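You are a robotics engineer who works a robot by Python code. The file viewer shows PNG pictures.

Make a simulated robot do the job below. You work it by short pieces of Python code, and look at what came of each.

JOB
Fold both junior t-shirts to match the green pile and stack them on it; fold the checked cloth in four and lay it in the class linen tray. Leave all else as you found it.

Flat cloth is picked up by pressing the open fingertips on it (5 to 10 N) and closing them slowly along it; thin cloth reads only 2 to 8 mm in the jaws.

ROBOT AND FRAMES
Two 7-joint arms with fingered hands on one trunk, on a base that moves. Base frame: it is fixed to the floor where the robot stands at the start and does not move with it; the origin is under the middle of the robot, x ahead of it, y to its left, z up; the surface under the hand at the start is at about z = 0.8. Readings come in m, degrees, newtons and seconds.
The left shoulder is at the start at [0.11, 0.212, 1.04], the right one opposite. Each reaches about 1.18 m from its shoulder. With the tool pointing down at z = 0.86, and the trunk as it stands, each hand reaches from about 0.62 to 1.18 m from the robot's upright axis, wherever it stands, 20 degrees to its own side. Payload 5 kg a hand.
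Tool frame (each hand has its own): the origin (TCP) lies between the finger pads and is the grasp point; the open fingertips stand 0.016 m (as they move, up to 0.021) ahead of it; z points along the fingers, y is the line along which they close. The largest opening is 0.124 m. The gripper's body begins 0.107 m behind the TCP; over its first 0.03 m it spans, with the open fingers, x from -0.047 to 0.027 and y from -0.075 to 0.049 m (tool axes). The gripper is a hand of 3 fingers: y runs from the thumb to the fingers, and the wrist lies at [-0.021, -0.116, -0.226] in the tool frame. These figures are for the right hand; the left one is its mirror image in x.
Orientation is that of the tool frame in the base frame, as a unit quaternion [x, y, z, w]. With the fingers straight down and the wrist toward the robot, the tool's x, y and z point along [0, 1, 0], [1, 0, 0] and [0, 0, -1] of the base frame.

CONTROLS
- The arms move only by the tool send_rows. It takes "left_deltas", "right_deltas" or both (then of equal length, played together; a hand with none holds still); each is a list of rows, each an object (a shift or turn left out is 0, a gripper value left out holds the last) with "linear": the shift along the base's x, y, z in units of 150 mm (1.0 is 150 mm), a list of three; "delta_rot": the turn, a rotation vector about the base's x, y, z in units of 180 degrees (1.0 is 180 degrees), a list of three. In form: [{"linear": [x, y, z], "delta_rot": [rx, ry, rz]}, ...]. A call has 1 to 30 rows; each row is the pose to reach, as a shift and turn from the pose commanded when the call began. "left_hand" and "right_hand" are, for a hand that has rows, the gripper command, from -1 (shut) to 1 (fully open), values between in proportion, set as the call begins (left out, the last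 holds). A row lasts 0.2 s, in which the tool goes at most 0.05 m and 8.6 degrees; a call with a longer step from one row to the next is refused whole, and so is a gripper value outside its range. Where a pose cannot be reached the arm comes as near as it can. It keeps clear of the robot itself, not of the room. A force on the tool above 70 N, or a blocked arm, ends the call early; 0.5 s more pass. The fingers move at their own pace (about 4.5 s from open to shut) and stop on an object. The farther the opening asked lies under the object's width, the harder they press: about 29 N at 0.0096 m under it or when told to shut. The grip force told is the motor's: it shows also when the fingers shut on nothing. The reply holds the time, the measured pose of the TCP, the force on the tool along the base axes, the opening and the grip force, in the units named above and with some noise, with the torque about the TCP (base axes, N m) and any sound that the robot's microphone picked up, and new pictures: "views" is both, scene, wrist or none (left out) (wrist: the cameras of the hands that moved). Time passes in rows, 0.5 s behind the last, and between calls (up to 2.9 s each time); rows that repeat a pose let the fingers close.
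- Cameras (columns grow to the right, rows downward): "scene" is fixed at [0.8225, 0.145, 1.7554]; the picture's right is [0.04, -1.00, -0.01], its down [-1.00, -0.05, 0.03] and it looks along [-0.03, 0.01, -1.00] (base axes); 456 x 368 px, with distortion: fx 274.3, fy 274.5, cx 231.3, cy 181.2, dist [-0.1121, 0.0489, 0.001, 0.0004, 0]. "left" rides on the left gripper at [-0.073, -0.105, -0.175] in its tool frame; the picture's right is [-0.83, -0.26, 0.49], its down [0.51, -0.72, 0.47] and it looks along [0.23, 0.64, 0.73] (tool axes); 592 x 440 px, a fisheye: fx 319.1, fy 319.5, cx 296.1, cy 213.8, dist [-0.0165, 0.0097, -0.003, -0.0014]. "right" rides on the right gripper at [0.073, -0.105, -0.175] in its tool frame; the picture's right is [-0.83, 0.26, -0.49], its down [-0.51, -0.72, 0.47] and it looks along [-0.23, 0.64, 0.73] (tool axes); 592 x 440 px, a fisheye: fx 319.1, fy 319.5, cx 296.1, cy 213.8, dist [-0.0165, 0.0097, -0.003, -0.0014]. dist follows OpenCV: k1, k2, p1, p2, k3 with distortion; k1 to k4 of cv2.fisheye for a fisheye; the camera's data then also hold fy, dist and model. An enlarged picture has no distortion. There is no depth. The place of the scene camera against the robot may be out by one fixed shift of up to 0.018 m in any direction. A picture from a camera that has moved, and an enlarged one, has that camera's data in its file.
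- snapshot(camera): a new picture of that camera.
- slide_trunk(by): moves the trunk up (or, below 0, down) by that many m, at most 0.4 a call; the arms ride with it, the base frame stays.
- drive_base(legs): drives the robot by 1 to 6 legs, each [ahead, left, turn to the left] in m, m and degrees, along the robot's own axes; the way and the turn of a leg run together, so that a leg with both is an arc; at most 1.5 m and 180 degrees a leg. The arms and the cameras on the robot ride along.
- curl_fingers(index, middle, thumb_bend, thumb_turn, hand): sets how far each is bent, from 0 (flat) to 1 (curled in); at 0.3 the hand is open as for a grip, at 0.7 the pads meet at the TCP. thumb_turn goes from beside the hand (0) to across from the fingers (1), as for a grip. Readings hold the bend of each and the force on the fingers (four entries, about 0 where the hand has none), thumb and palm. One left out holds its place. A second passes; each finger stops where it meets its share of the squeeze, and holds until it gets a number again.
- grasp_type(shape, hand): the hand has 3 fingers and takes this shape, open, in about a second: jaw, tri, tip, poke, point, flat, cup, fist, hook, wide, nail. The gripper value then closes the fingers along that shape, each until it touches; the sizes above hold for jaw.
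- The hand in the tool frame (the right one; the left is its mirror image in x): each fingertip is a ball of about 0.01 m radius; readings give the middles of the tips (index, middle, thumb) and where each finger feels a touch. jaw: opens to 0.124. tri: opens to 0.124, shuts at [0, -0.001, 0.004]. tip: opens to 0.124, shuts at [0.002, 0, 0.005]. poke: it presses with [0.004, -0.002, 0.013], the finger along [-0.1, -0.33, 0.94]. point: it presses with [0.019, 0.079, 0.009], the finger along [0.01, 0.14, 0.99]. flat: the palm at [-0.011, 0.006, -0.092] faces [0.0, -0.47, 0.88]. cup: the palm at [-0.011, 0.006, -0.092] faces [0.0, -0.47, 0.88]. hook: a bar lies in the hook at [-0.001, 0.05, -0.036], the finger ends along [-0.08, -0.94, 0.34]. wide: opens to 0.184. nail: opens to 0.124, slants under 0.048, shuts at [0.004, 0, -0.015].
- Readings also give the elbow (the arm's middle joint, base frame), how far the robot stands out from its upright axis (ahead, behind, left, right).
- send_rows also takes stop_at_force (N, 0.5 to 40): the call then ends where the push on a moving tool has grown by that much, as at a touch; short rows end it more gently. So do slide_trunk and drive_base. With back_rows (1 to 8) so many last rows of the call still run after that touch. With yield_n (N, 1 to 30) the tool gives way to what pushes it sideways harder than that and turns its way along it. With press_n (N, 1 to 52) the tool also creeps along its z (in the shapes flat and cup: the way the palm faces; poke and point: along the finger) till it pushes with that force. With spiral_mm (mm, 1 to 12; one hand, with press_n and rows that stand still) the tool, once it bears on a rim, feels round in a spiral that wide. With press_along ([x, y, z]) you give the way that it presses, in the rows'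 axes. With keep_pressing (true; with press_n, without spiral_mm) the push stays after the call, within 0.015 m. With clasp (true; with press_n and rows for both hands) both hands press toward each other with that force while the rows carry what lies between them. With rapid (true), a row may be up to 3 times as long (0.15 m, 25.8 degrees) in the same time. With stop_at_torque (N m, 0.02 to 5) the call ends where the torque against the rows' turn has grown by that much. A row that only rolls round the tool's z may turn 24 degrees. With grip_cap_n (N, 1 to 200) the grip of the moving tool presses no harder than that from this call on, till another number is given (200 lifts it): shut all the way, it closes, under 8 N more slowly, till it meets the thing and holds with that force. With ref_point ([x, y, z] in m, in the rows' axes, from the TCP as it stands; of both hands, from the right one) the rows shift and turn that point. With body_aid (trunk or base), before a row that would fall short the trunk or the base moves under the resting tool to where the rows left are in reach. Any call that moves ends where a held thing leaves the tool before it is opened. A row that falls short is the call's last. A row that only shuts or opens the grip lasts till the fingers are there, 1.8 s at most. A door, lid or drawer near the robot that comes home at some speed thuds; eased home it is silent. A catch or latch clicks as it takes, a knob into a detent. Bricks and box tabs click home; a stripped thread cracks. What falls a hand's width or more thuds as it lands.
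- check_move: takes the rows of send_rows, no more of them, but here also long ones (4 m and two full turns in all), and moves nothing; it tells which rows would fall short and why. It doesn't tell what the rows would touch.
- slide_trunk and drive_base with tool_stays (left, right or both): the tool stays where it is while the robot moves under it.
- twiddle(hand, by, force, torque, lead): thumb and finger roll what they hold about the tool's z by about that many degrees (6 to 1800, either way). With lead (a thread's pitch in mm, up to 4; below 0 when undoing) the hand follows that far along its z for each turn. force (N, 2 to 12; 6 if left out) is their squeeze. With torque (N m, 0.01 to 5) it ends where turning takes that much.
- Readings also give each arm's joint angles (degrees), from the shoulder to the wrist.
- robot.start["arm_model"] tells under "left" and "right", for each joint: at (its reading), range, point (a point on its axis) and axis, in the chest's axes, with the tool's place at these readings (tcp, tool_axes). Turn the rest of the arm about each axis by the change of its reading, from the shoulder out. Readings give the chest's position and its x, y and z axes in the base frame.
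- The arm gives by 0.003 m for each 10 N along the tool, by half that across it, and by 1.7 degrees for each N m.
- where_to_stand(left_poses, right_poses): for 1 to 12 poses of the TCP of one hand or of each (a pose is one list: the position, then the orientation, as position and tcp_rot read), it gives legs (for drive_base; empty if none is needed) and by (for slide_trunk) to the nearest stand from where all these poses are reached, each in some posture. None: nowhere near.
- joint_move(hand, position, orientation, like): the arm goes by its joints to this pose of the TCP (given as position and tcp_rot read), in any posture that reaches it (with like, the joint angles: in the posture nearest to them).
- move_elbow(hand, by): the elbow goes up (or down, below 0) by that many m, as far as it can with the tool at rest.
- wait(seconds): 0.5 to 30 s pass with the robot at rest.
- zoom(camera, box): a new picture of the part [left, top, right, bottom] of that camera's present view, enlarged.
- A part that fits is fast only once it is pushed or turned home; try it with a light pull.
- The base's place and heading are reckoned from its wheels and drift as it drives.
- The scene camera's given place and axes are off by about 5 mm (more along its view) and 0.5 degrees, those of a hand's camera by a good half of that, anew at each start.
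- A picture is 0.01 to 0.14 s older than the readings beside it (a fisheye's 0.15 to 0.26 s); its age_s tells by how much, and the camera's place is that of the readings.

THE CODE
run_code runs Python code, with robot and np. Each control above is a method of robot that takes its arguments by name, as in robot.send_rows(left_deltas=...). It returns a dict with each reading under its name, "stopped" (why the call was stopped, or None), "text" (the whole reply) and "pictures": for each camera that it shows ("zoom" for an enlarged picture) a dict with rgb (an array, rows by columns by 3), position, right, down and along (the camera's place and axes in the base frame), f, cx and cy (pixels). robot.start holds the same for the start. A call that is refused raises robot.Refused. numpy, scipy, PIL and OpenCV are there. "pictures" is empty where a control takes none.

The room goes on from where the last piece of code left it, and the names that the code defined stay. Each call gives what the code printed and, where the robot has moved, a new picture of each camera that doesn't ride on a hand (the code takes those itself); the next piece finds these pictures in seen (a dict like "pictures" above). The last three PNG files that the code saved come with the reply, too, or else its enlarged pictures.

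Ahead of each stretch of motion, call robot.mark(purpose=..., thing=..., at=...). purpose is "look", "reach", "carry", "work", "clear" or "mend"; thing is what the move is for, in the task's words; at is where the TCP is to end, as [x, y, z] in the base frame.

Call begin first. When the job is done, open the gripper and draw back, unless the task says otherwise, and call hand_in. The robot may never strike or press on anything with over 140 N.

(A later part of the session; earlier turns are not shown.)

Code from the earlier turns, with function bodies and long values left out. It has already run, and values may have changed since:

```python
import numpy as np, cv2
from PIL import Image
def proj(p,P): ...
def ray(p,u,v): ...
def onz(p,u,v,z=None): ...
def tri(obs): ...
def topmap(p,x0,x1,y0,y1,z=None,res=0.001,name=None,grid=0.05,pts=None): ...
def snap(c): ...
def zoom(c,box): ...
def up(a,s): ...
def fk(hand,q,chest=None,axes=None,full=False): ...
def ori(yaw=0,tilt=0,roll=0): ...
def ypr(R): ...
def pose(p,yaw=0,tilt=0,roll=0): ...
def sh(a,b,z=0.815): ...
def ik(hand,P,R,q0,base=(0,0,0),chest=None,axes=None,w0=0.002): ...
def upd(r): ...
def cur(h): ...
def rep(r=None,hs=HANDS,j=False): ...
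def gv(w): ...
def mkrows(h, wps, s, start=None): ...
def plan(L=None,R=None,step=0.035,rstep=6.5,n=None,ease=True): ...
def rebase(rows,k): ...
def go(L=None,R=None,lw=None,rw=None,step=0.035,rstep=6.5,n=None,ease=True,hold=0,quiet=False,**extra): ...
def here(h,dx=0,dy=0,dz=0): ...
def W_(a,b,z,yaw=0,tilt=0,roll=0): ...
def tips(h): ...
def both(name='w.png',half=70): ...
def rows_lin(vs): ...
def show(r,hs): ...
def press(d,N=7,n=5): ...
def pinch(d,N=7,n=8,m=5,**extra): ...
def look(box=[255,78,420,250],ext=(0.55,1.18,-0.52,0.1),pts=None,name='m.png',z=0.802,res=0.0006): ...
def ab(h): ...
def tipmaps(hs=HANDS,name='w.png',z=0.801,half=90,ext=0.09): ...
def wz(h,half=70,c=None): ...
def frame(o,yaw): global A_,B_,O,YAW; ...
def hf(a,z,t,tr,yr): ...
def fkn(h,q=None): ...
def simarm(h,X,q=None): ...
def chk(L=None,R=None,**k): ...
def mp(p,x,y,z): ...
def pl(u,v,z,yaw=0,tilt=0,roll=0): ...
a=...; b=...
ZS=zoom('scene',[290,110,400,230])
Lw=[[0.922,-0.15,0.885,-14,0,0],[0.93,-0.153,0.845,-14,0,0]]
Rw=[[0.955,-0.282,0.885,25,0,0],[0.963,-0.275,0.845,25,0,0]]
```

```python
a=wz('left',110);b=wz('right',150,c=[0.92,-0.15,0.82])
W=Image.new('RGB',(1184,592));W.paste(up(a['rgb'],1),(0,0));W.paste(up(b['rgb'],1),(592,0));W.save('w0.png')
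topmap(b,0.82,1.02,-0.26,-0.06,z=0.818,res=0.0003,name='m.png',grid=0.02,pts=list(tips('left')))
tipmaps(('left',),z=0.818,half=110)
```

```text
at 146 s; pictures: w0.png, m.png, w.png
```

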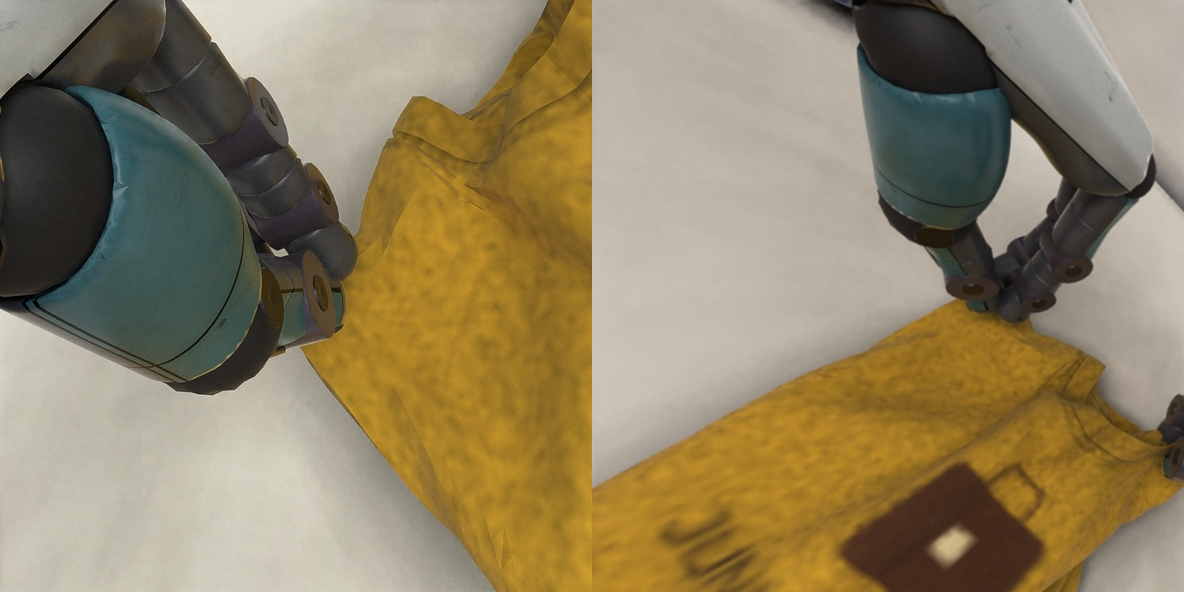

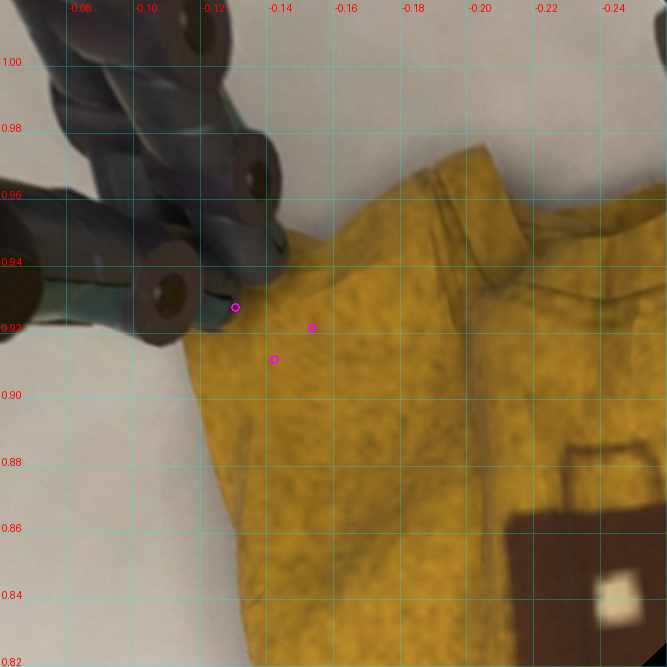

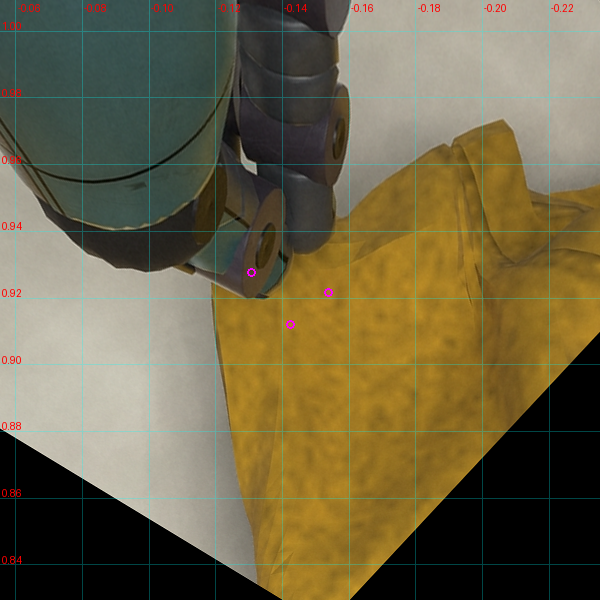

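```python
go([[0.915,-0.144,0.842,-14,0,0]],lw=0.036,n=5,hold=2,quiet=True)
press({'left':[0,0,-0.024]},N=7,n=5)
a=wz('left',70)
pinch({'left':[-0.008,0.002,0]},N=7,n=8,grip_cap_n=16);rep(hs=['left'],j=True)
b=wz('left',70)
W=Image.new('RGB',(1184,592));W.paste(up(a['rgb'],1),(0,0));W.paste(up(b['rgb'],1),(592,0));W.save('w0.png')
```

```text
t 148.7 stopped None base [0.0048, -0.2781, 0.7] chest [0.096, -0.2804, 1.0505]
  left [0.9151, -0.1446, 0.8147] ypr [-14.    0.   -0.2] F [-0.1, 0.0, 7.6] w 0.0367 g 0.0 ff [0.0, 0.1, 0.0, 0.0, 0.0, 0.0]
  > stops so far: 1
t 150.8 stopped None base [0.0048, -0.2781, 0.7] chest [0.096, -0.2804, 1.0505]
  left [0.9071, -0.1436, 0.8151] ypr [-14.    0.3  -0.2] F [-0.4, -0.1, 7.3] w 0.0001 g 15.9 ff [0.0, 0.0, 0.1, 0.1, 0.0, 0.1]
  > stops so far: 1
t 150.8 stopped None base [0.0048, -0.2781, 0.7] chest [0.096, -0.2804, 1.0505]
  left [0.9071, -0.1436, 0.8151] ypr [-14.    0.3  -0.2] F [-0.4, -0.1, 7.3] w 0.0001 g 15.9 ff [0.0, 0.0, 0.1, 0.1, 0.0, 0.1]
    q [138.9, 40.4, -104.8, 92.3, 71.6, -53.1, 46.4] el [0.4909, 0.218, 1.0981] tips [[-0.0097, 0.0054, 0.0052], [0.0157, 0.0041, 0.0033], [-0.0006, -0.0164, 0.0025]]
at 151 s; pictures: scene, w0.png
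```

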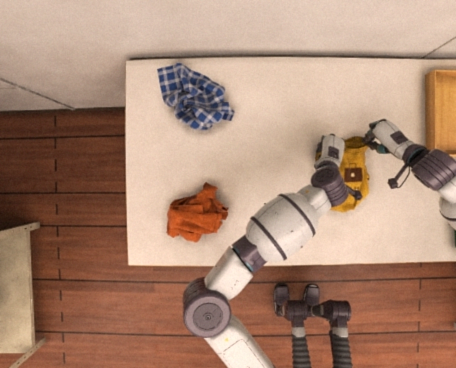

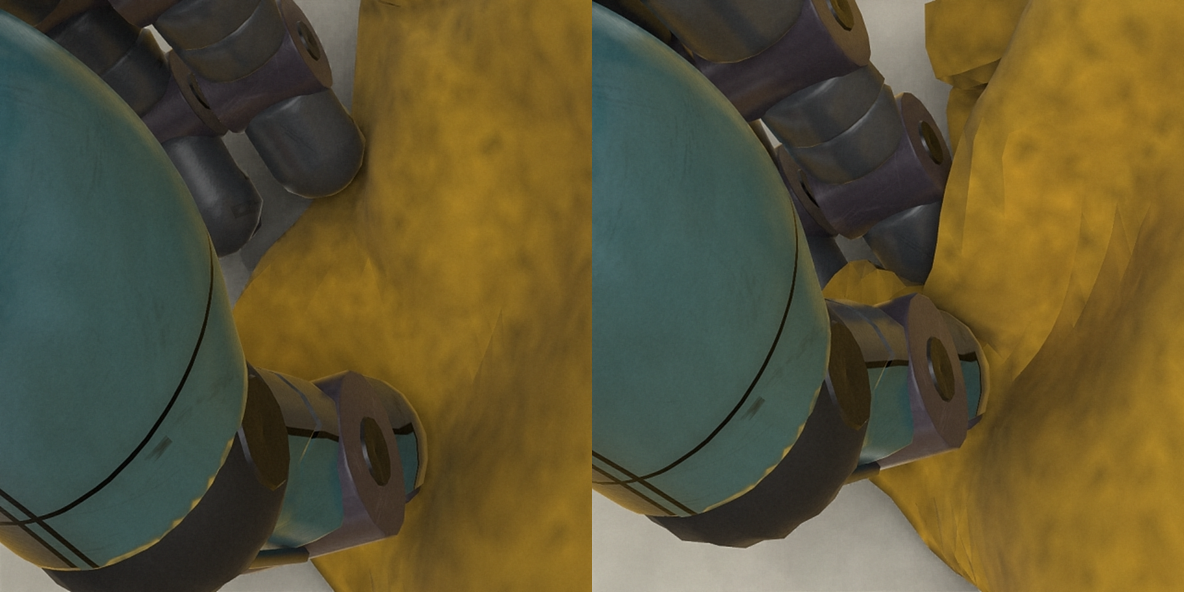

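```python
for t in (25,40,55):
    Lw=[[0.915,-0.13,0.93,-14,t*.2,0],[0.93,-0.12,1.1,-16,t*.6,0],[0.98,-0.12,1.32,-16,t,0]]
    Rw=[[0.935,-0.30,0.95,24,t*.2,0],[0.93,-0.31,1.11,20,t*.6,0],[0.98,-0.31,1.335,18,t,0]]
    print(t,chk(Lw,Rw))
```

```text
left lowest elbow [0.488 0.22  1.103] last [0.465 0.163 1.263] q [161.  33. -89.  66.  87. -59.  22.] lowest wrist 1.050 err 0.000
right lowest elbow [ 0.553 -0.681  1.074] last [ 0.513 -0.641  1.258] q [157.  23. -79.  62.  77. -65.  27.] lowest wrist 1.094 err 0.000
18 rows: every row is in reach
25 True
left lowest elbow [0.488 0.22  1.103] last [0.445 0.214 1.234] q [159.  40. -90.  79.  71. -45.  36.] lowest wrist 1.049 err 0.000
right lowest elbow [ 0.552 -0.682  1.074] last [ 0.506 -0.695  1.225] q [153.  30. -79.  77.  62. -53.  41.] lowest wrist 1.093 err 0.000
18 rows: every row is in reach
40 True
left lowest elbow [0.487 0.221 1.102] last [0.437 0.246 1.194] q [154.  45. -88.  88.  45. -35.  57.] lowest wrist 1.049 err 0.000
right lowest elbow [ 0.552 -0.683  1.074] last [ 0.506 -0.728  1.181] q [148.  34. -77.  86.  39. -44.  57.] lowest wrist 1.093 err 0.000
18 rows: every row is in reach
55 True
at 151 s; pictures: scene
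```

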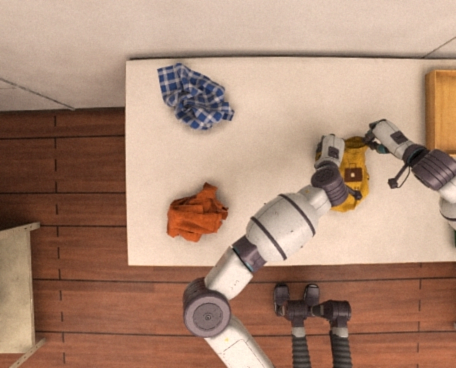

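```python
Lw=[[0.912,-0.128,0.93,-14,4,0],[0.93,-0.085,1.1,-14,12,0],[1.0,-0.045,1.32,-14,22,0]]
Rw=[[0.935,-0.295,0.955,24,4,0],[0.93,-0.272,1.125,20,12,0],[1.0,-0.235,1.345,18,22,0]]
if chk(Lw,Rw):
    go(Lw,Rw,step=0.035,hold=3)
    a=wz('left',200,c=cur('left')[0]-[0,0.05,0.2]);b=wz('right',200,c=cur('right')[0]-[0,-0.05,0.2])
    W=Image.new('RGB',(1184,592));W.paste(up(a['rgb'],1),(0,0));W.paste(up(b['rgb'],1),(592,0));W.save('w.png')
    c=zoom('scene',[260,20,456,180]);up(c['rgb'],2).save('z1.png')
```

```text
left lowest elbow [0.488 0.219 1.103] last [0.465 0.165 1.26 ] q [160.  33. -89.  57.  91. -62.  13.] lowest wrist 1.049 err 0.000
right lowest elbow [ 0.553 -0.681  1.074] last [ 0.526 -0.544  1.278] q [158.  11. -79.  47.  79. -66.  23.] lowest wrist 1.094 err 0.000
19 rows: every row is in reach
t 155.4 stopped None base [0.0048, -0.2781, 0.7] chest [0.0969, -0.2805, 1.051]
  left [1.0002, -0.0443, 1.3149] ypr [-14.1  21.4   0.1] F [0.5, -2.1, -0.1] w 0.0 g 16.0 ff [0.1, 0.0, 0.1, 0.0, 0.0, 0.0]
  right [1.0014, -0.2346, 1.3431] ypr [18.1 21.8  0.2] F [0.1, 1.9, -1.0] w 0.0 g 15.3 ff [0.0, 0.1, 0.0, 0.1, 0.0, 0.0]
  > left joints allow a turn about the tool's z of: [40.0, -100.0]
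  > right joints allow a turn about the tool's z of: [60.0, -40.0]
  > stops so far: 1
at 158 s; pictures: scene, w.png, z1.png
```

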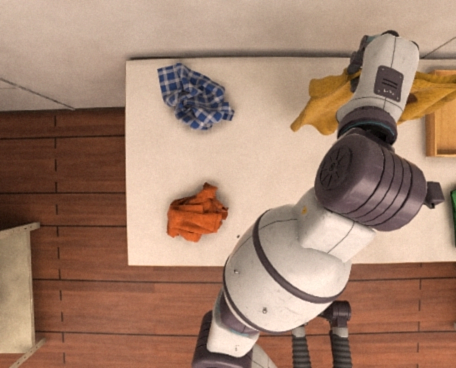

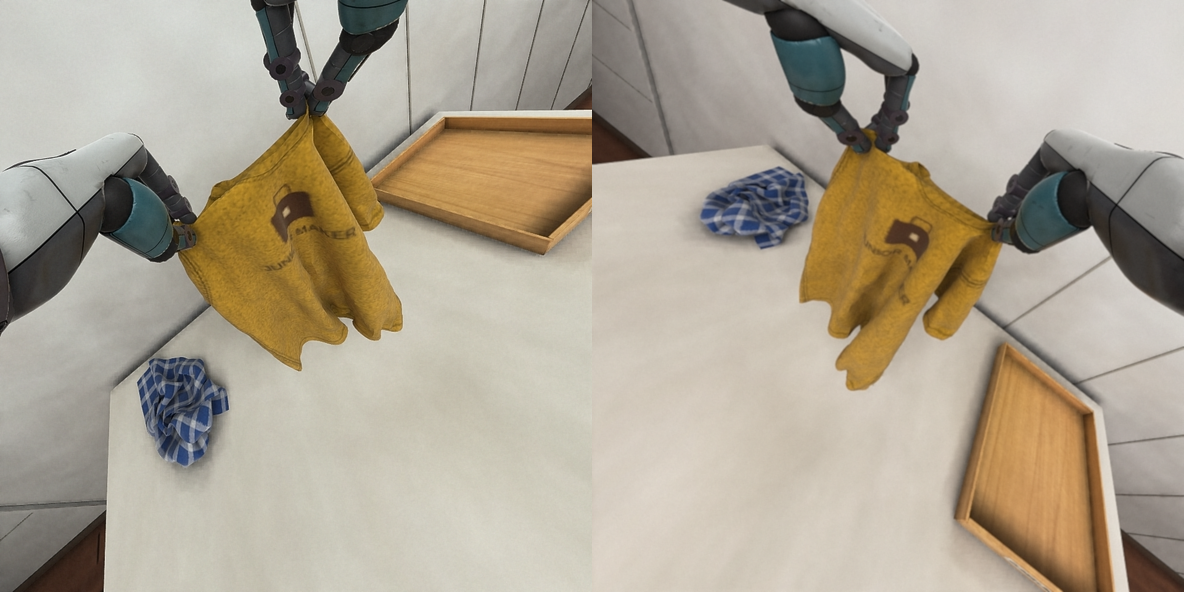

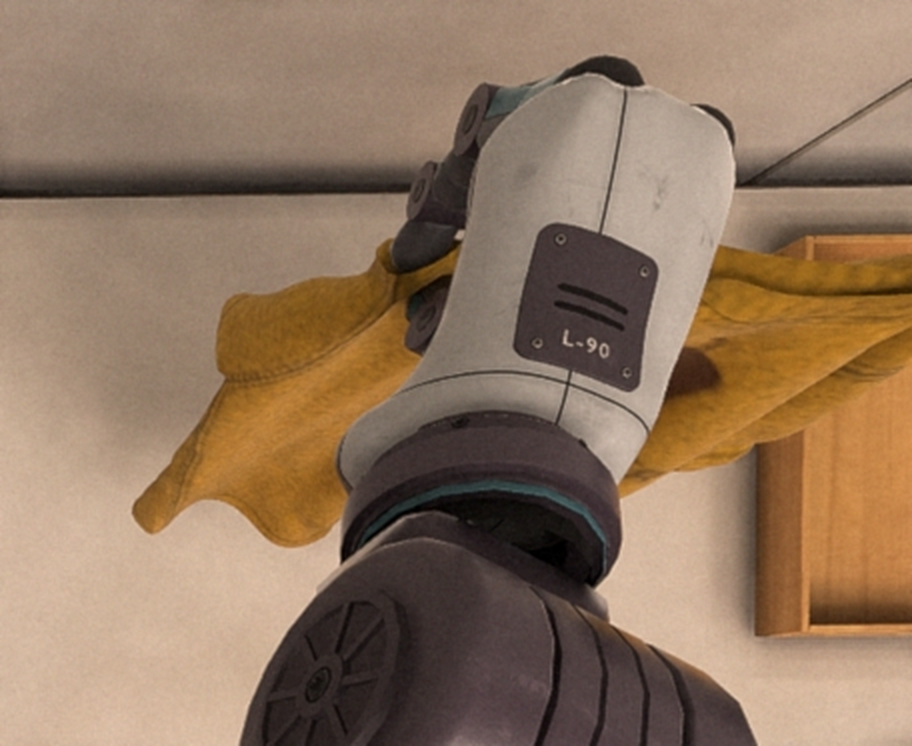

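```python
def lay(x,z,t,dl,yl,yr,yc=-0.2): # dl: offset of right hand (dx,dz)
    return [x,yc+0.094,z,yl,t,0],[x+dl[0],yc-0.094,z+dl[1],yr,t,0]
P=[lay(1.08,1.32,32,(0,.028),-14,16,-0.18),lay(1.14,1.29,40,(0,.028),-14,14),]
P2=[lay(1.09,1.24,36,(-.003,.028),-14,15),lay(1.0,1.17,30,(-.006,.027),-15,17),lay(.87,1.05,22,(-.012,.024),-18,20),lay(.74,.92,15,(-.02,.016),-22,25),lay(.63,.835,8,(-.026,0),-26,30)]
chk([p[0] for p in P+P2],[p[1] for p in P+P2])
```

```text
left lowest elbow [0.304 0.37  1.057] last [0.304 0.37  1.057] q [135.  70. -97. 138.  57. -56.  52.] lowest wrist 1.042 err 0.000
right lowest elbow [ 0.457 -0.827  1.065] last [ 0.457 -0.827  1.065] q [133.  49. -95. 139.  50. -67.  70.] lowest wrist 1.042 err 0.000
31 rows: every row is in reach
at 158 s; pictures: scene
```

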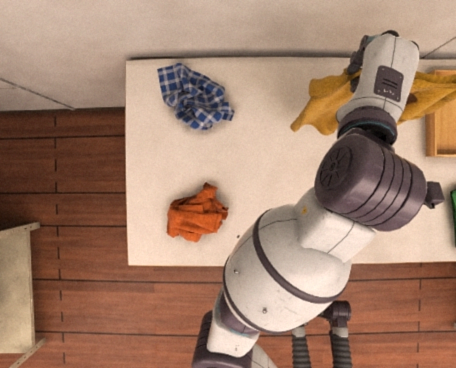

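```python
P=[lay(1.08,1.32,32,(0,.028),-14,16,-0.18),lay(1.15,1.31,42,(0,.028),-14,14),]
P2=[lay(1.12,1.25,38,(-.003,.028),-14,15),lay(1.02,1.175,30,(-.006,.027),-15,17),lay(.88,1.05,22,(-.012,.024),-18,20),lay(.75,.92,15,(-.02,.016),-22,25),lay(.635,.832,8,(-.026,0),-26,30)]
if chk([p[0] for p in P+P2],[p[1] for p in P+P2]):
    go([p[0] for p in P],[p[1] for p in P],step=0.025,quiet=True)
    go([p[0] for p in P2],[p[1] for p in P2],step=0.035)
    both(half=200)
    look(box=[255,60,440,260],ext=(0.5,1.2,-0.58,0.12),z=0.805,res=0.0007);
```

```text
left lowest elbow [0.307 0.369 1.056] last [0.307 0.369 1.056] q [135.  70. -97. 137.  57. -56.  52.] lowest wrist 1.039 err 0.000
right lowest elbow [ 0.457 -0.827  1.062] last [ 0.457 -0.827  1.062] q [133.  49. -95. 139.  49. -67.  70.] lowest wrist 1.039 err 0.000
32 rows: every row is in reach
t 165.7 stopped None base [0.0048, -0.2781, 0.7] chest [0.0964, -0.2802, 1.0515]
  left [0.6358, -0.1066, 0.8325] ypr [-25.6   8.3   0.2] F [-0.2, -2.4, -0.1] w 0.0 g 16.1 ff [0.0, 0.1, 0.0, 0.0, 0.0, 0.1]
  right [0.6094, -0.2941, 0.8319] ypr [29.6  8.1  0.2] F [0.8, 2.7, 0.0] w 0.0 g 15.8 ff [0.0, 0.1, 0.1, 0.0, 0.1, 0.1]
  > left joints allow a turn about the tool's z of: [220.0, -110.0]
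  > right joints allow a turn about the tool's z of: [100.0, -230.0]
  > stops so far: 1
at 166 s; pictures: scene, w.png, m.png
```

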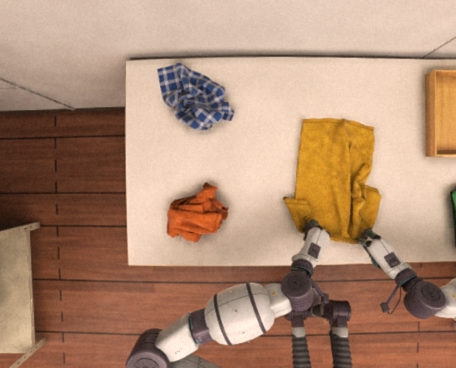

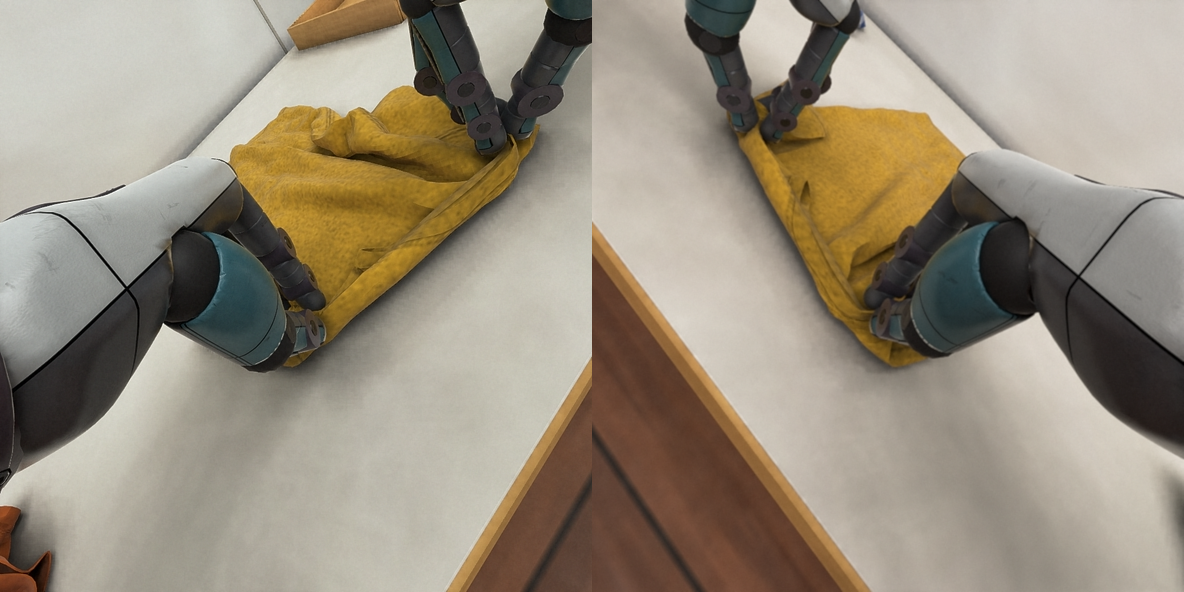

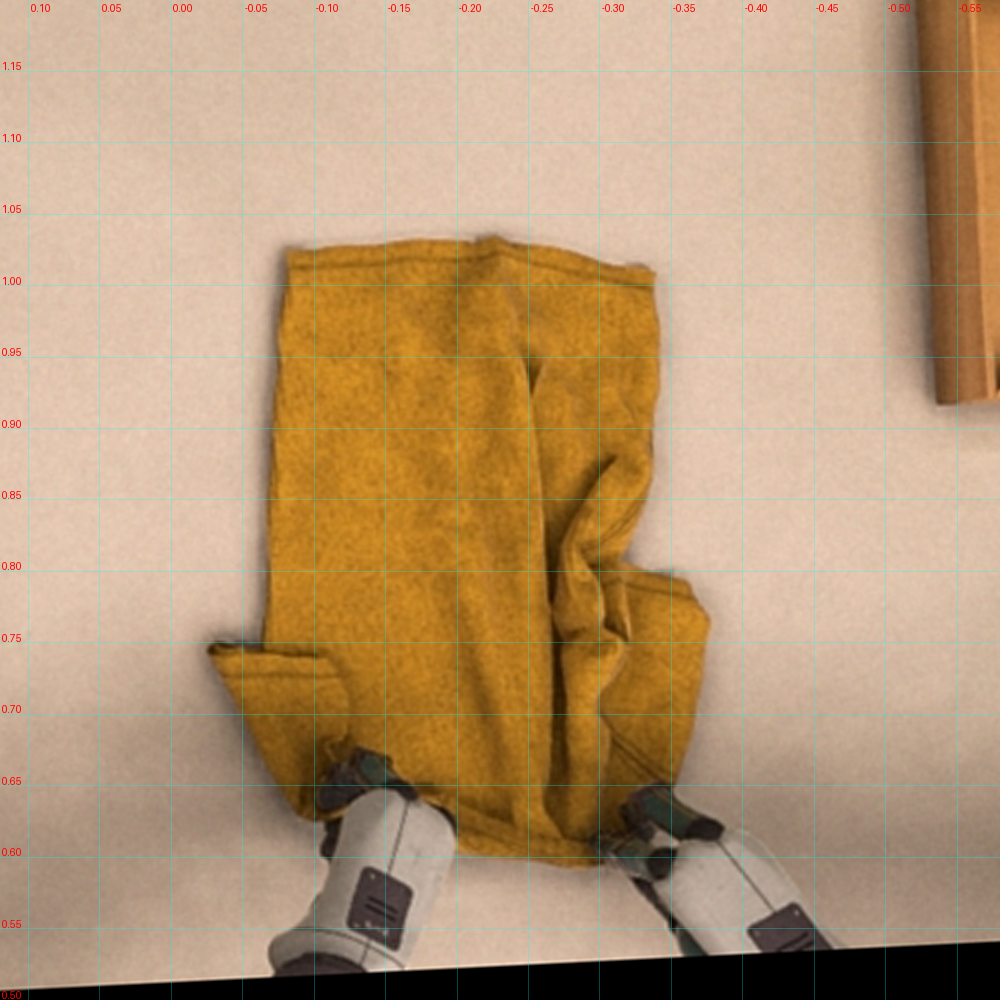

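```python
go([here('left',-0.004,-0.002,0.0)],[here('right',-0.004,0.002,0.0)],lw=0.034,rw=0.034,n=2,hold=3,quiet=True)
Lw=[[0.625,-0.10,0.875,-30,3,0],[0.68,-0.02,0.92,-55,0,0]]
Rw=[[0.602,-0.30,0.875,34,3,0],[0.70,-0.40,0.92,65,0,0]]
if chk(Lw,Rw,step=0.03):
    go(Lw,Rw,step=0.03)
    both(half=200)
    ZS=look(box=[265,100,410,255],ext=(0.55,1.08,-0.45,0.05),z=0.808,res=0.0005);
```

```text
left lowest elbow [0.309 0.368 1.062] last [0.298 0.371 1.079] q [141.  70. -91. 115. 105. -62. -11.] lowest wrist 1.060 err 0.000
right lowest elbow [ 0.457 -0.825  1.08 ] last [ 0.408 -0.867  1.093] q [139.  56. -89. 113. 104. -59.  -8.] lowest wrist 1.061 err 0.000
8 rows: every row is in reach
t 169.5 stopped None base [0.0048, -0.2781, 0.7] chest [0.0957, -0.28, 1.0529]
  left [0.6796, -0.0195, 0.9207] ypr [-55.3  -0.1   0. ] F [0.4, 0.1, 0.2] w 0.0343 g 0.0 ff [0.0, 0.0, 0.0, 0.0, 0.0, 0.0]
  right [0.6992, -0.3996, 0.9196] ypr [64.9  0.2  0.2] F [0.0, -0.1, -0.3] w 0.0339 g 0.1 ff [0.0, 0.0, 0.1, 0.0, 0.0, 0.1]
  > left joints allow a turn about the tool's z of: [170.0, -170.0]
  > right joints allow a turn about the tool's z of: [180.0, -170.0]
  > stops so far: 1
at 169 s; pictures: scene, w.png, m.png
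```

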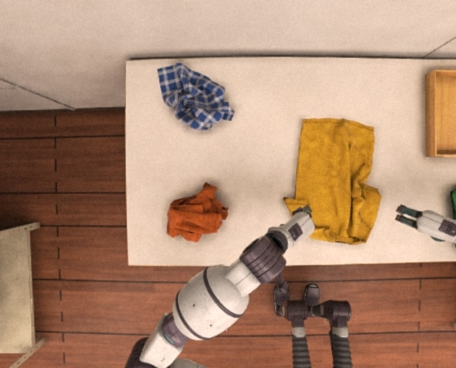

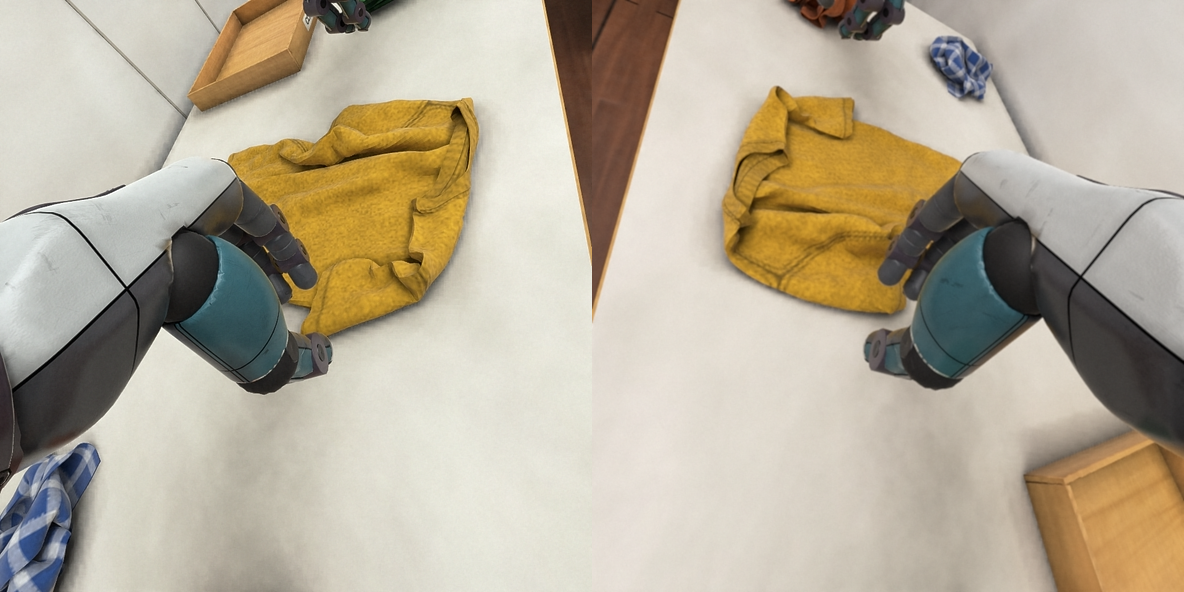

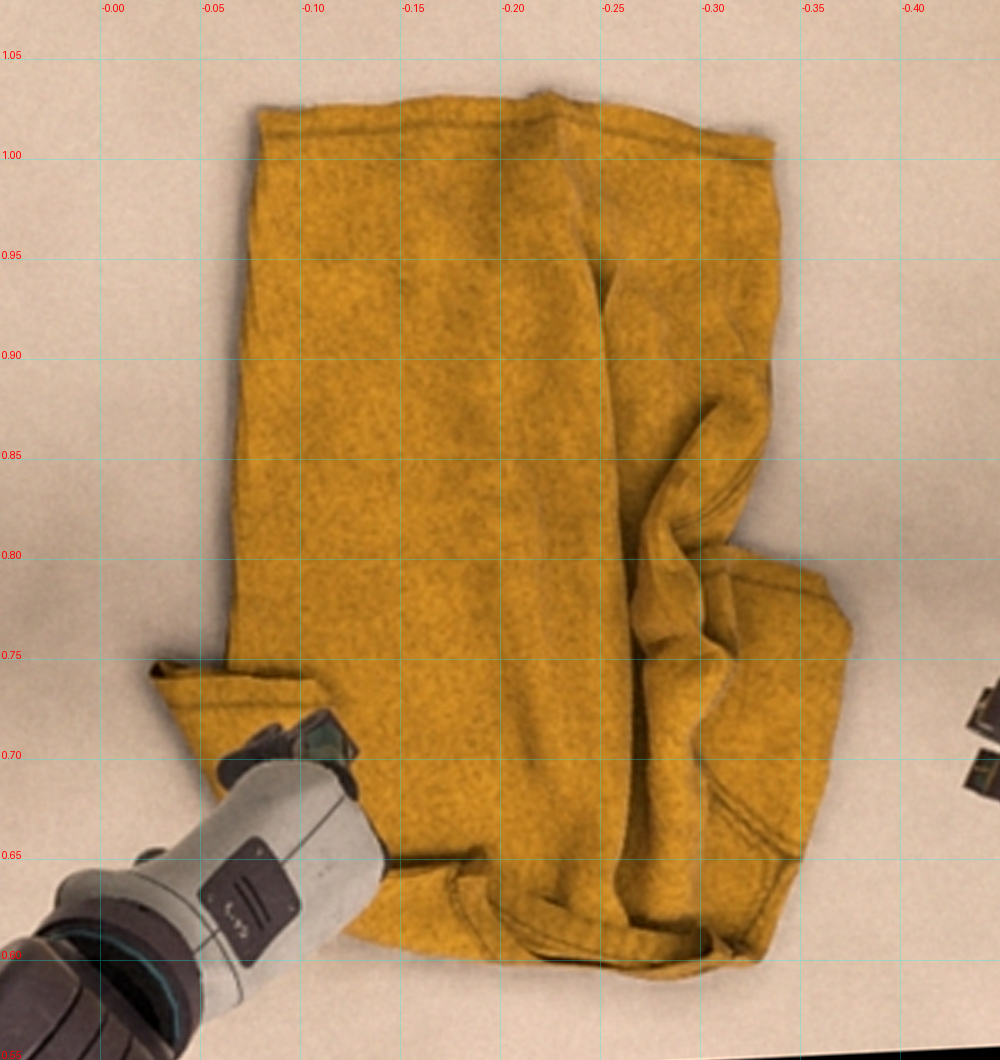

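```python
c=zoom('scene',[320,108,385,150]);up(c['rgb'],3).save('z1.png')
a=wz('left',45,c=[0.98,-0.27,0.81]);up(a['rgb'],1.5).save('z2.png')
```

```text
at 169 s; pictures: z1.png, z2.png
```

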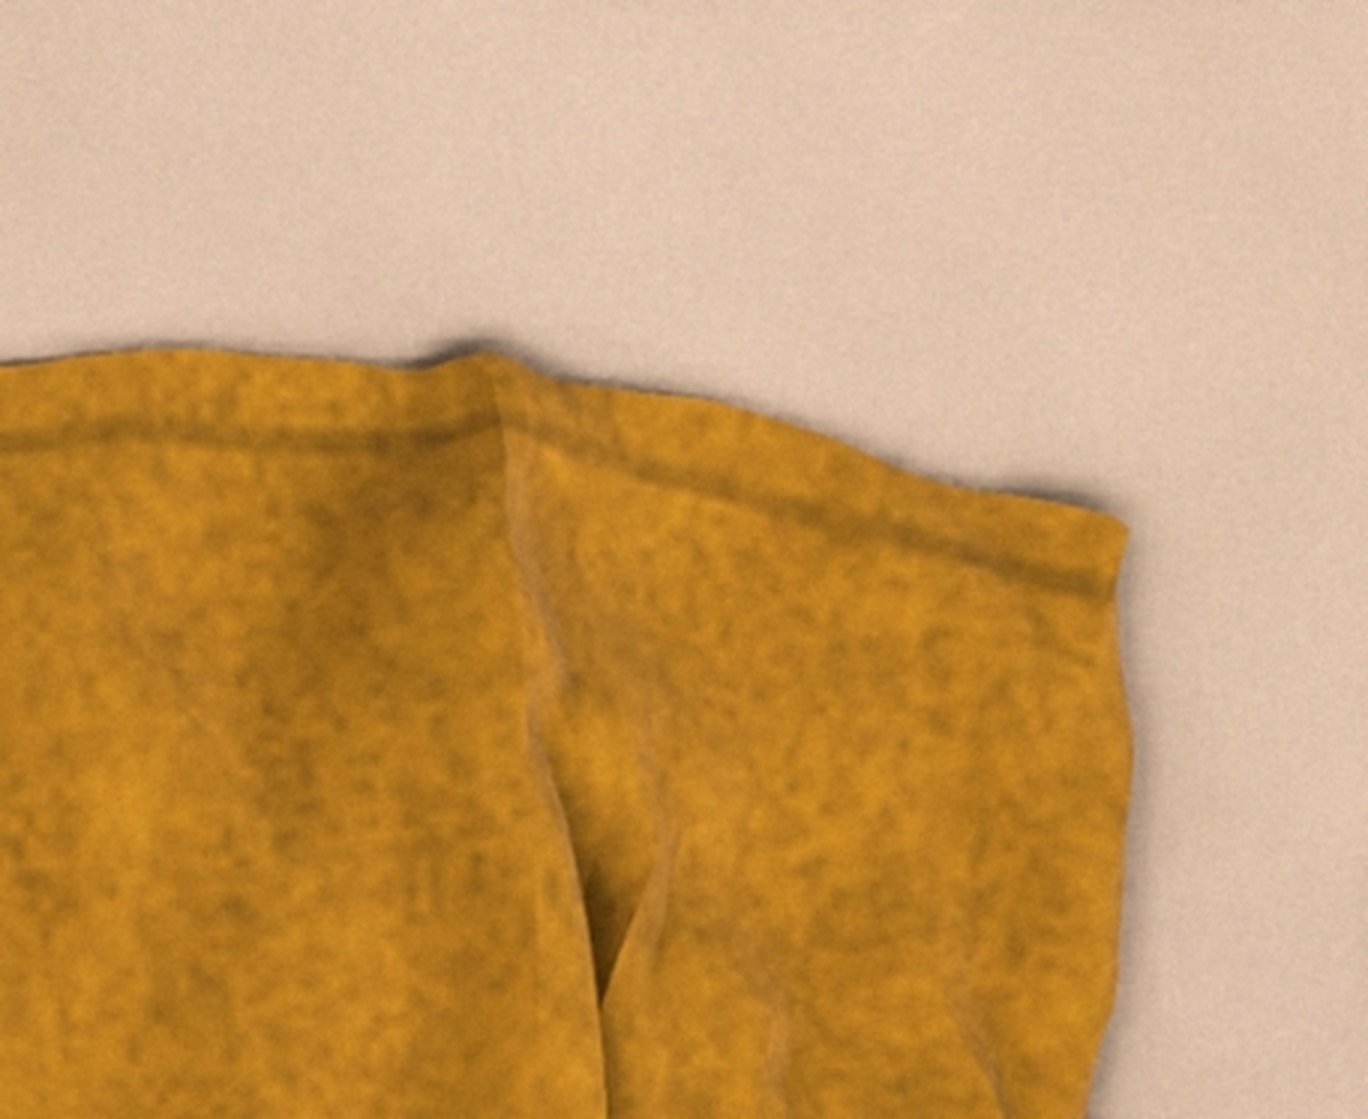

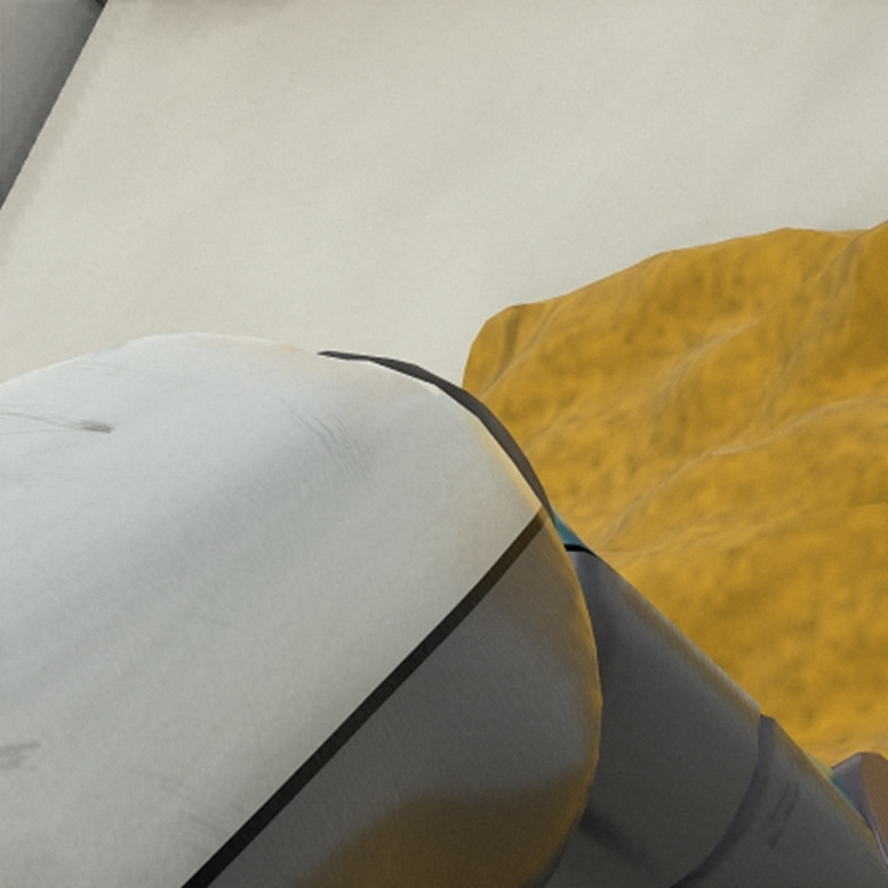

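```python
Lw=[[0.85,-0.05,0.92,-30,0,0],[0.99,-0.092,0.88,-8,0,0],[1.002,-0.096,0.835,-5,0,0]]
Rw=[[0.79,-0.36,0.915,72,0,0],[0.86,-0.312,0.885,78,0,0],[0.866,-0.306,0.85,78,0,0]]
if chk(Lw,Rw,step=0.035):
    robot.mark(purpose='mend',thing='yellow t-shirt',at=[0.866,-0.306,0.815])
    go(Lw,Rw,lw=0.032,rw=0.034,step=0.035,hold=1)
    tipmaps(z=0.806)
```

```text
left lowest elbow [0.306 0.368 1.084] last [0.519 0.178 1.09 ] q [ 136.   35. -101.   74.   75.  -55.   41.] lowest wrist 1.061 err 0.000
right lowest elbow [ 0.535 -0.72   1.049] last [ 0.535 -0.72   1.049] q [129.  33. -87.  79. 111. -62. -36.] lowest wrist 1.076 err 0.000
13 rows: every row is in reach
t 172.6 stopped None base [0.0048, -0.2781, 0.7] chest [0.0966, -0.2803, 1.05]
  left [1.0022, -0.0965, 0.8351] ypr [-4.9  0.4 -0.1] F [0.3, -0.1, -0.3] w 0.0322 g 0.1 ff [0.0, 0.0, 0.0, 0.0, 0.0, 0.0]
  right [0.867, -0.3055, 0.8505] ypr [77.9  0.2 -0.1] F [0.1, -0.1, 0.0] w 0.0339 g 0.1 ff [0.0, 0.0, 0.0, 0.0, 0.0, 0.0]
  > left joints allow a turn about the tool's z of: [80.0, -110.0]
  > right joints allow a turn about the tool's z of: [170.0, -130.0]
  > stops so far: 1
at 173 s; pictures: scene, w.png
```

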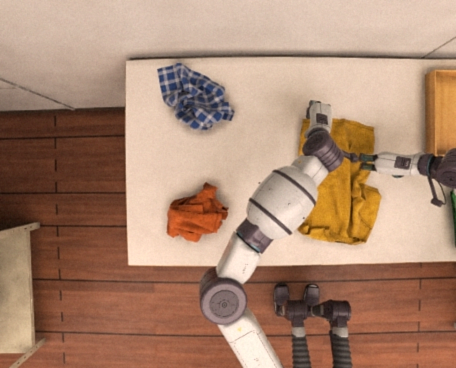

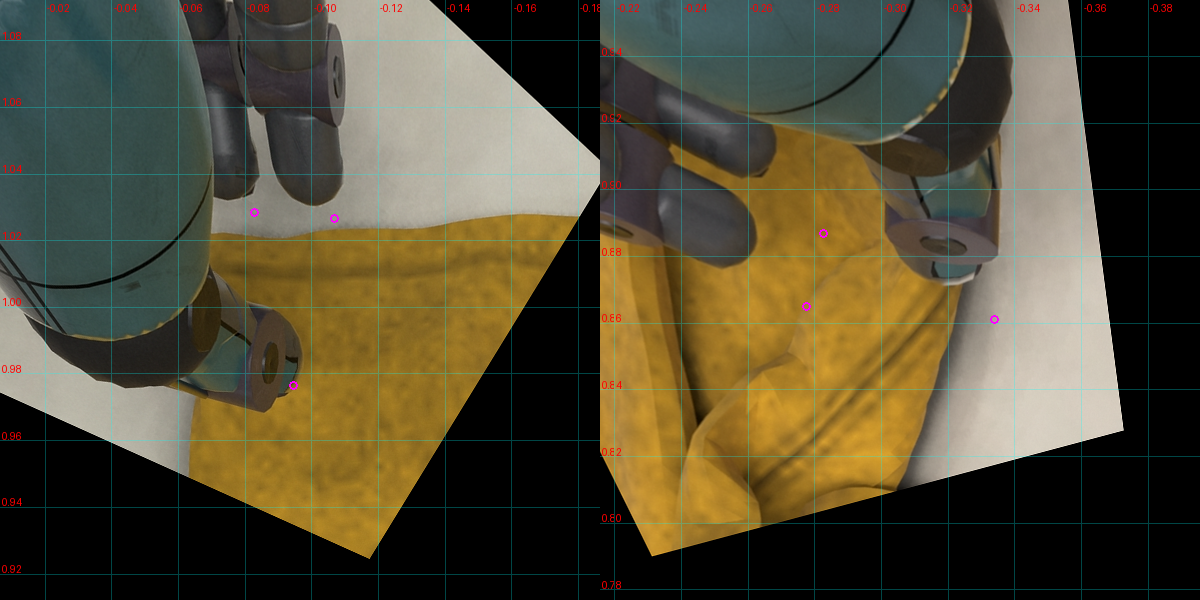

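```python
press({'left':[-0.003,0.006,-0.018],'right':[0.003,0.009,-0.032]},N=6,n=5)
pinch({'left':[-0.012,0.001,0],'right':[0.002,0.01,0]},N=6,n=8,grip_cap_n=15);rep(j=True)
Lw=[here('left',0,0,0.004),here('left',0,0,0.008)]
Rw=[[0.872,-0.315,0.92,78,0,0],[0.89,-0.335,1.04,75,5,0]]
if chk(Lw,Rw,step=0.03):
    go(Lw,Rw,step=0.03,hold=2)
    a=wz('left',200,c=[0.9,-0.3,0.9]);b=wz('right',200,c=[0.9,-0.3,0.9])
    W=Image.new('RGB',(1184,592));W.paste(up(a['rgb'],1),(0,0));W.paste(up(b['rgb'],1),(592,0));W.save('w.png')
    c=zoom('scene',[270,90,456,255]);up(c['rgb'],2).save('z1.png')
```

```text
t 174.0 stopped None base [0.0048, -0.2781, 0.7] chest [0.0956, -0.2804, 1.0505]
  left [0.9988, -0.0907, 0.813] ypr [-4.9  0.3 -0.2] F [1.1, -0.3, 6.5] w 0.031 g 0.0 ff [0.0, 0.1, 0.1, 0.0, 0.1, 0.1]
  right [0.8693, -0.2968, 0.8132] ypr [77.8  0.6 -0.2] F [0.7, -0.7, 6.1] w 0.0338 g 0.1 ff [0.0, 0.0, 0.1, 0.0, 0.0, 0.1]
  > stops so far: 1
t 176.1 stopped None base [0.0048, -0.2781, 0.7] chest [0.0954, -0.2803, 1.0504]
  left [0.9868, -0.0896, 0.814] ypr [-4.9  0.3 -0.2] F [0.1, -0.3, 6.1] w 0.0 g 14.4 ff [0.0, 0.0, 0.0, 0.0, 0.0, 0.1]
  right [0.8712, -0.2854, 0.8134] ypr [77.9  0.4 -0.2] F [1.2, 0.1, 6.1] w 0.0 g 14.9 ff [0.0, 0.0, 0.1, 0.1, 0.0, 0.0]
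  > stops so far: 1
t 176.1 stopped None base [0.0048, -0.2781, 0.7] chest [0.0954, -0.2803, 1.0504]
  left [0.9868, -0.0896, 0.814] ypr [-4.9  0.3 -0.2] F [0.1, -0.3, 6.1] w 0.0 g 14.4 ff [0.0, 0.0, 0.0, 0.0, 0.0, 0.1]
    q [135.0, 37.0, -100.7, 77.6, 71.9, -54.9, 43.5] el [0.511, 0.1939, 1.0761] tips [[-0.0088, 0.0073, 0.0053], [0.0161, 0.0057, 0.0051], [-0.0002, -0.01, 0.0053]]
  right [0.8712, -0.2854, 0.8134] ypr [77.9  0.4 -0.2] F [1.2, 0.1, 6.1] w 0.0 g 14.9 ff [0.0, 0.0, 0.1, 0.1, 0.0, 0.0]
    q [126.8, 31.2, -87.1, 78.4, 108.8, -59.8, -35.8] el [0.5429, -0.7058, 1.0263] tips [[0.01, 0.0054, 0.0061], [-0.0148, 0.0048, 0.0046], [0.0012, -0.014, 0.0041]]
left lowest elbow [0.509 0.194 1.077] last [0.509 0.194 1.08 ] q [ 135.   37. -100.   77.   72.  -55.   43.] lowest wrist 1.039 err 0.000
right lowest elbow [ 0.541 -0.707  1.032] last [ 0.53  -0.714  1.121] q [139.  32. -80.  70. 117. -72. -35.] lowest wrist 1.050 err 0.000
10 rows: every row is in reach
t 178.8 stopped None base [0.0048, -0.2781, 0.7] chest [0.0974, -0.2803, 1.0496]
  left [0.9875, -0.0907, 0.8181] ypr [-4.9  0.2 -0.3] F [-1.2, -3.6, 3.3] w 0.0 g 15.3 ff [0.0, 0.0, 0.0, 0.0, 0.1, 0.0]
  right [0.8909, -0.3357, 1.0354] ypr [75.2  4.7  0.4] F [1.3, 3.5, -4.1] w 0.0 g 15.3 ff [0.0, 0.1, 0.0, 0.0, 0.1, 0.1]
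  > left joints allow a turn about the tool's z of: [90.0, -120.0]
  > right joints allow a turn about the tool's z of: [200.0, -60.0]
  > stops so far: 1
at 180 s; pictures: scene, w.png, z1.png
```

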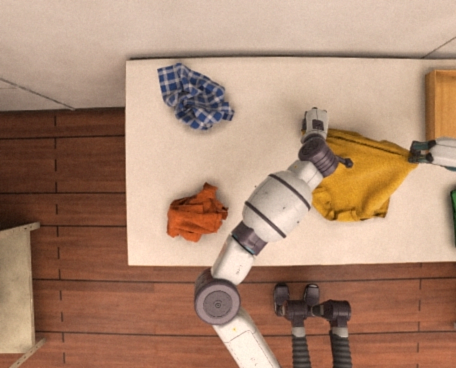

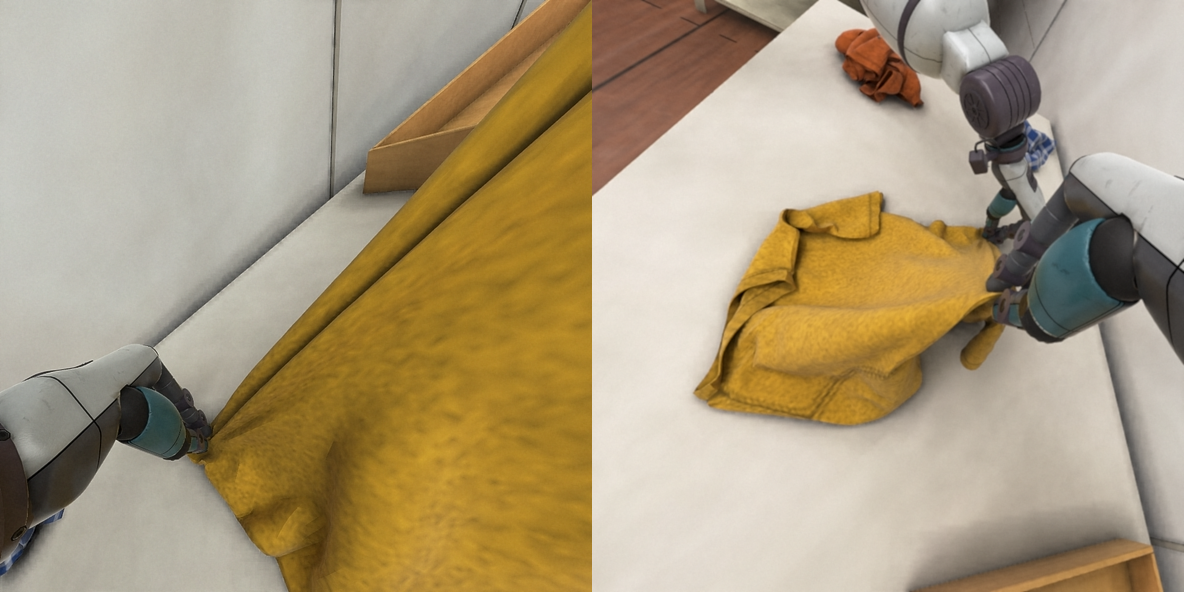

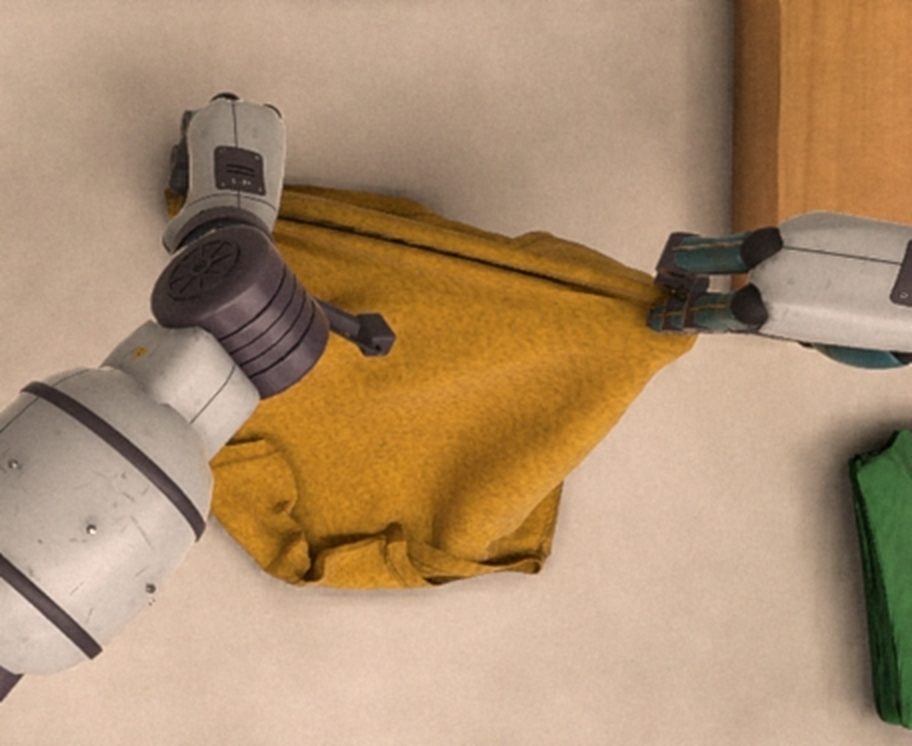

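```python
b=wz('right',60,c=[0.92,-0.33,0.85]);up(b['rgb'],1.2).save('z1.png')
Lw=[[0.965,-0.095,0.83,-5,0,0],[0.93,-0.097,0.83,-5,0,0],[0.895,-0.10,0.828,-5,0,0]]
Rw=[[0.83,-0.335,0.985,72,4,0],[0.765,-0.36,0.91,68,2,0],[0.71,-0.365,0.835,65,0,0]]
print([np.linalg.norm(np.array(l[:3])-r[:3]).round(3) for l,r in zip(Lw,Rw)])
if chk(Lw,Rw,step=0.03):
    go(Lw,Rw,step=0.03,hold=1)
    both(half=200)
    ZS=look(box=[265,100,410,255],ext=(0.55,1.08,-0.45,0.05),z=0.808,res=0.0005);
```

```text
[np.float64(0.316), np.float64(0.321), np.float64(0.323)]
left lowest elbow [0.51  0.196 1.079] last [0.471 0.245 1.091] q [ 138.   45. -101.   96.   67.  -60.   54.] lowest wrist 1.046 err 0.000
right lowest elbow [ 0.435 -0.848  1.058] last [ 0.435 -0.848  1.058] q [133.  53. -92. 113.  96. -53.  -5.] lowest wrist 1.061 err 0.000
11 rows: every row is in reach
t 182.7 stopped None base [0.0048, -0.2781, 0.7] chest [0.0968, -0.28, 1.0505]
  left [0.8944, -0.0985, 0.826] ypr [-4.9 -0.1  0.1] F [-0.6, -1.7, 0.2] w 0.0 g 14.5 ff [0.0, 0.0, 0.0, 0.0, 0.0, 0.1]
  right [0.7095, -0.3654, 0.8364] ypr [64.9 -0.  -0.4] F [1.8, 1.6, 0.2] w 0.0 g 14.8 ff [0.1, 0.0, 0.1, 0.1, 0.0, 0.1]
  > left joints allow a turn about the tool's z of: [180.0, -150.0]
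  > right joints allow a turn about the tool's z of: [160.0, -170.0]
  > stops so far: 1
at 183 s; pictures: scene, z1.png, w.png, m.png
```

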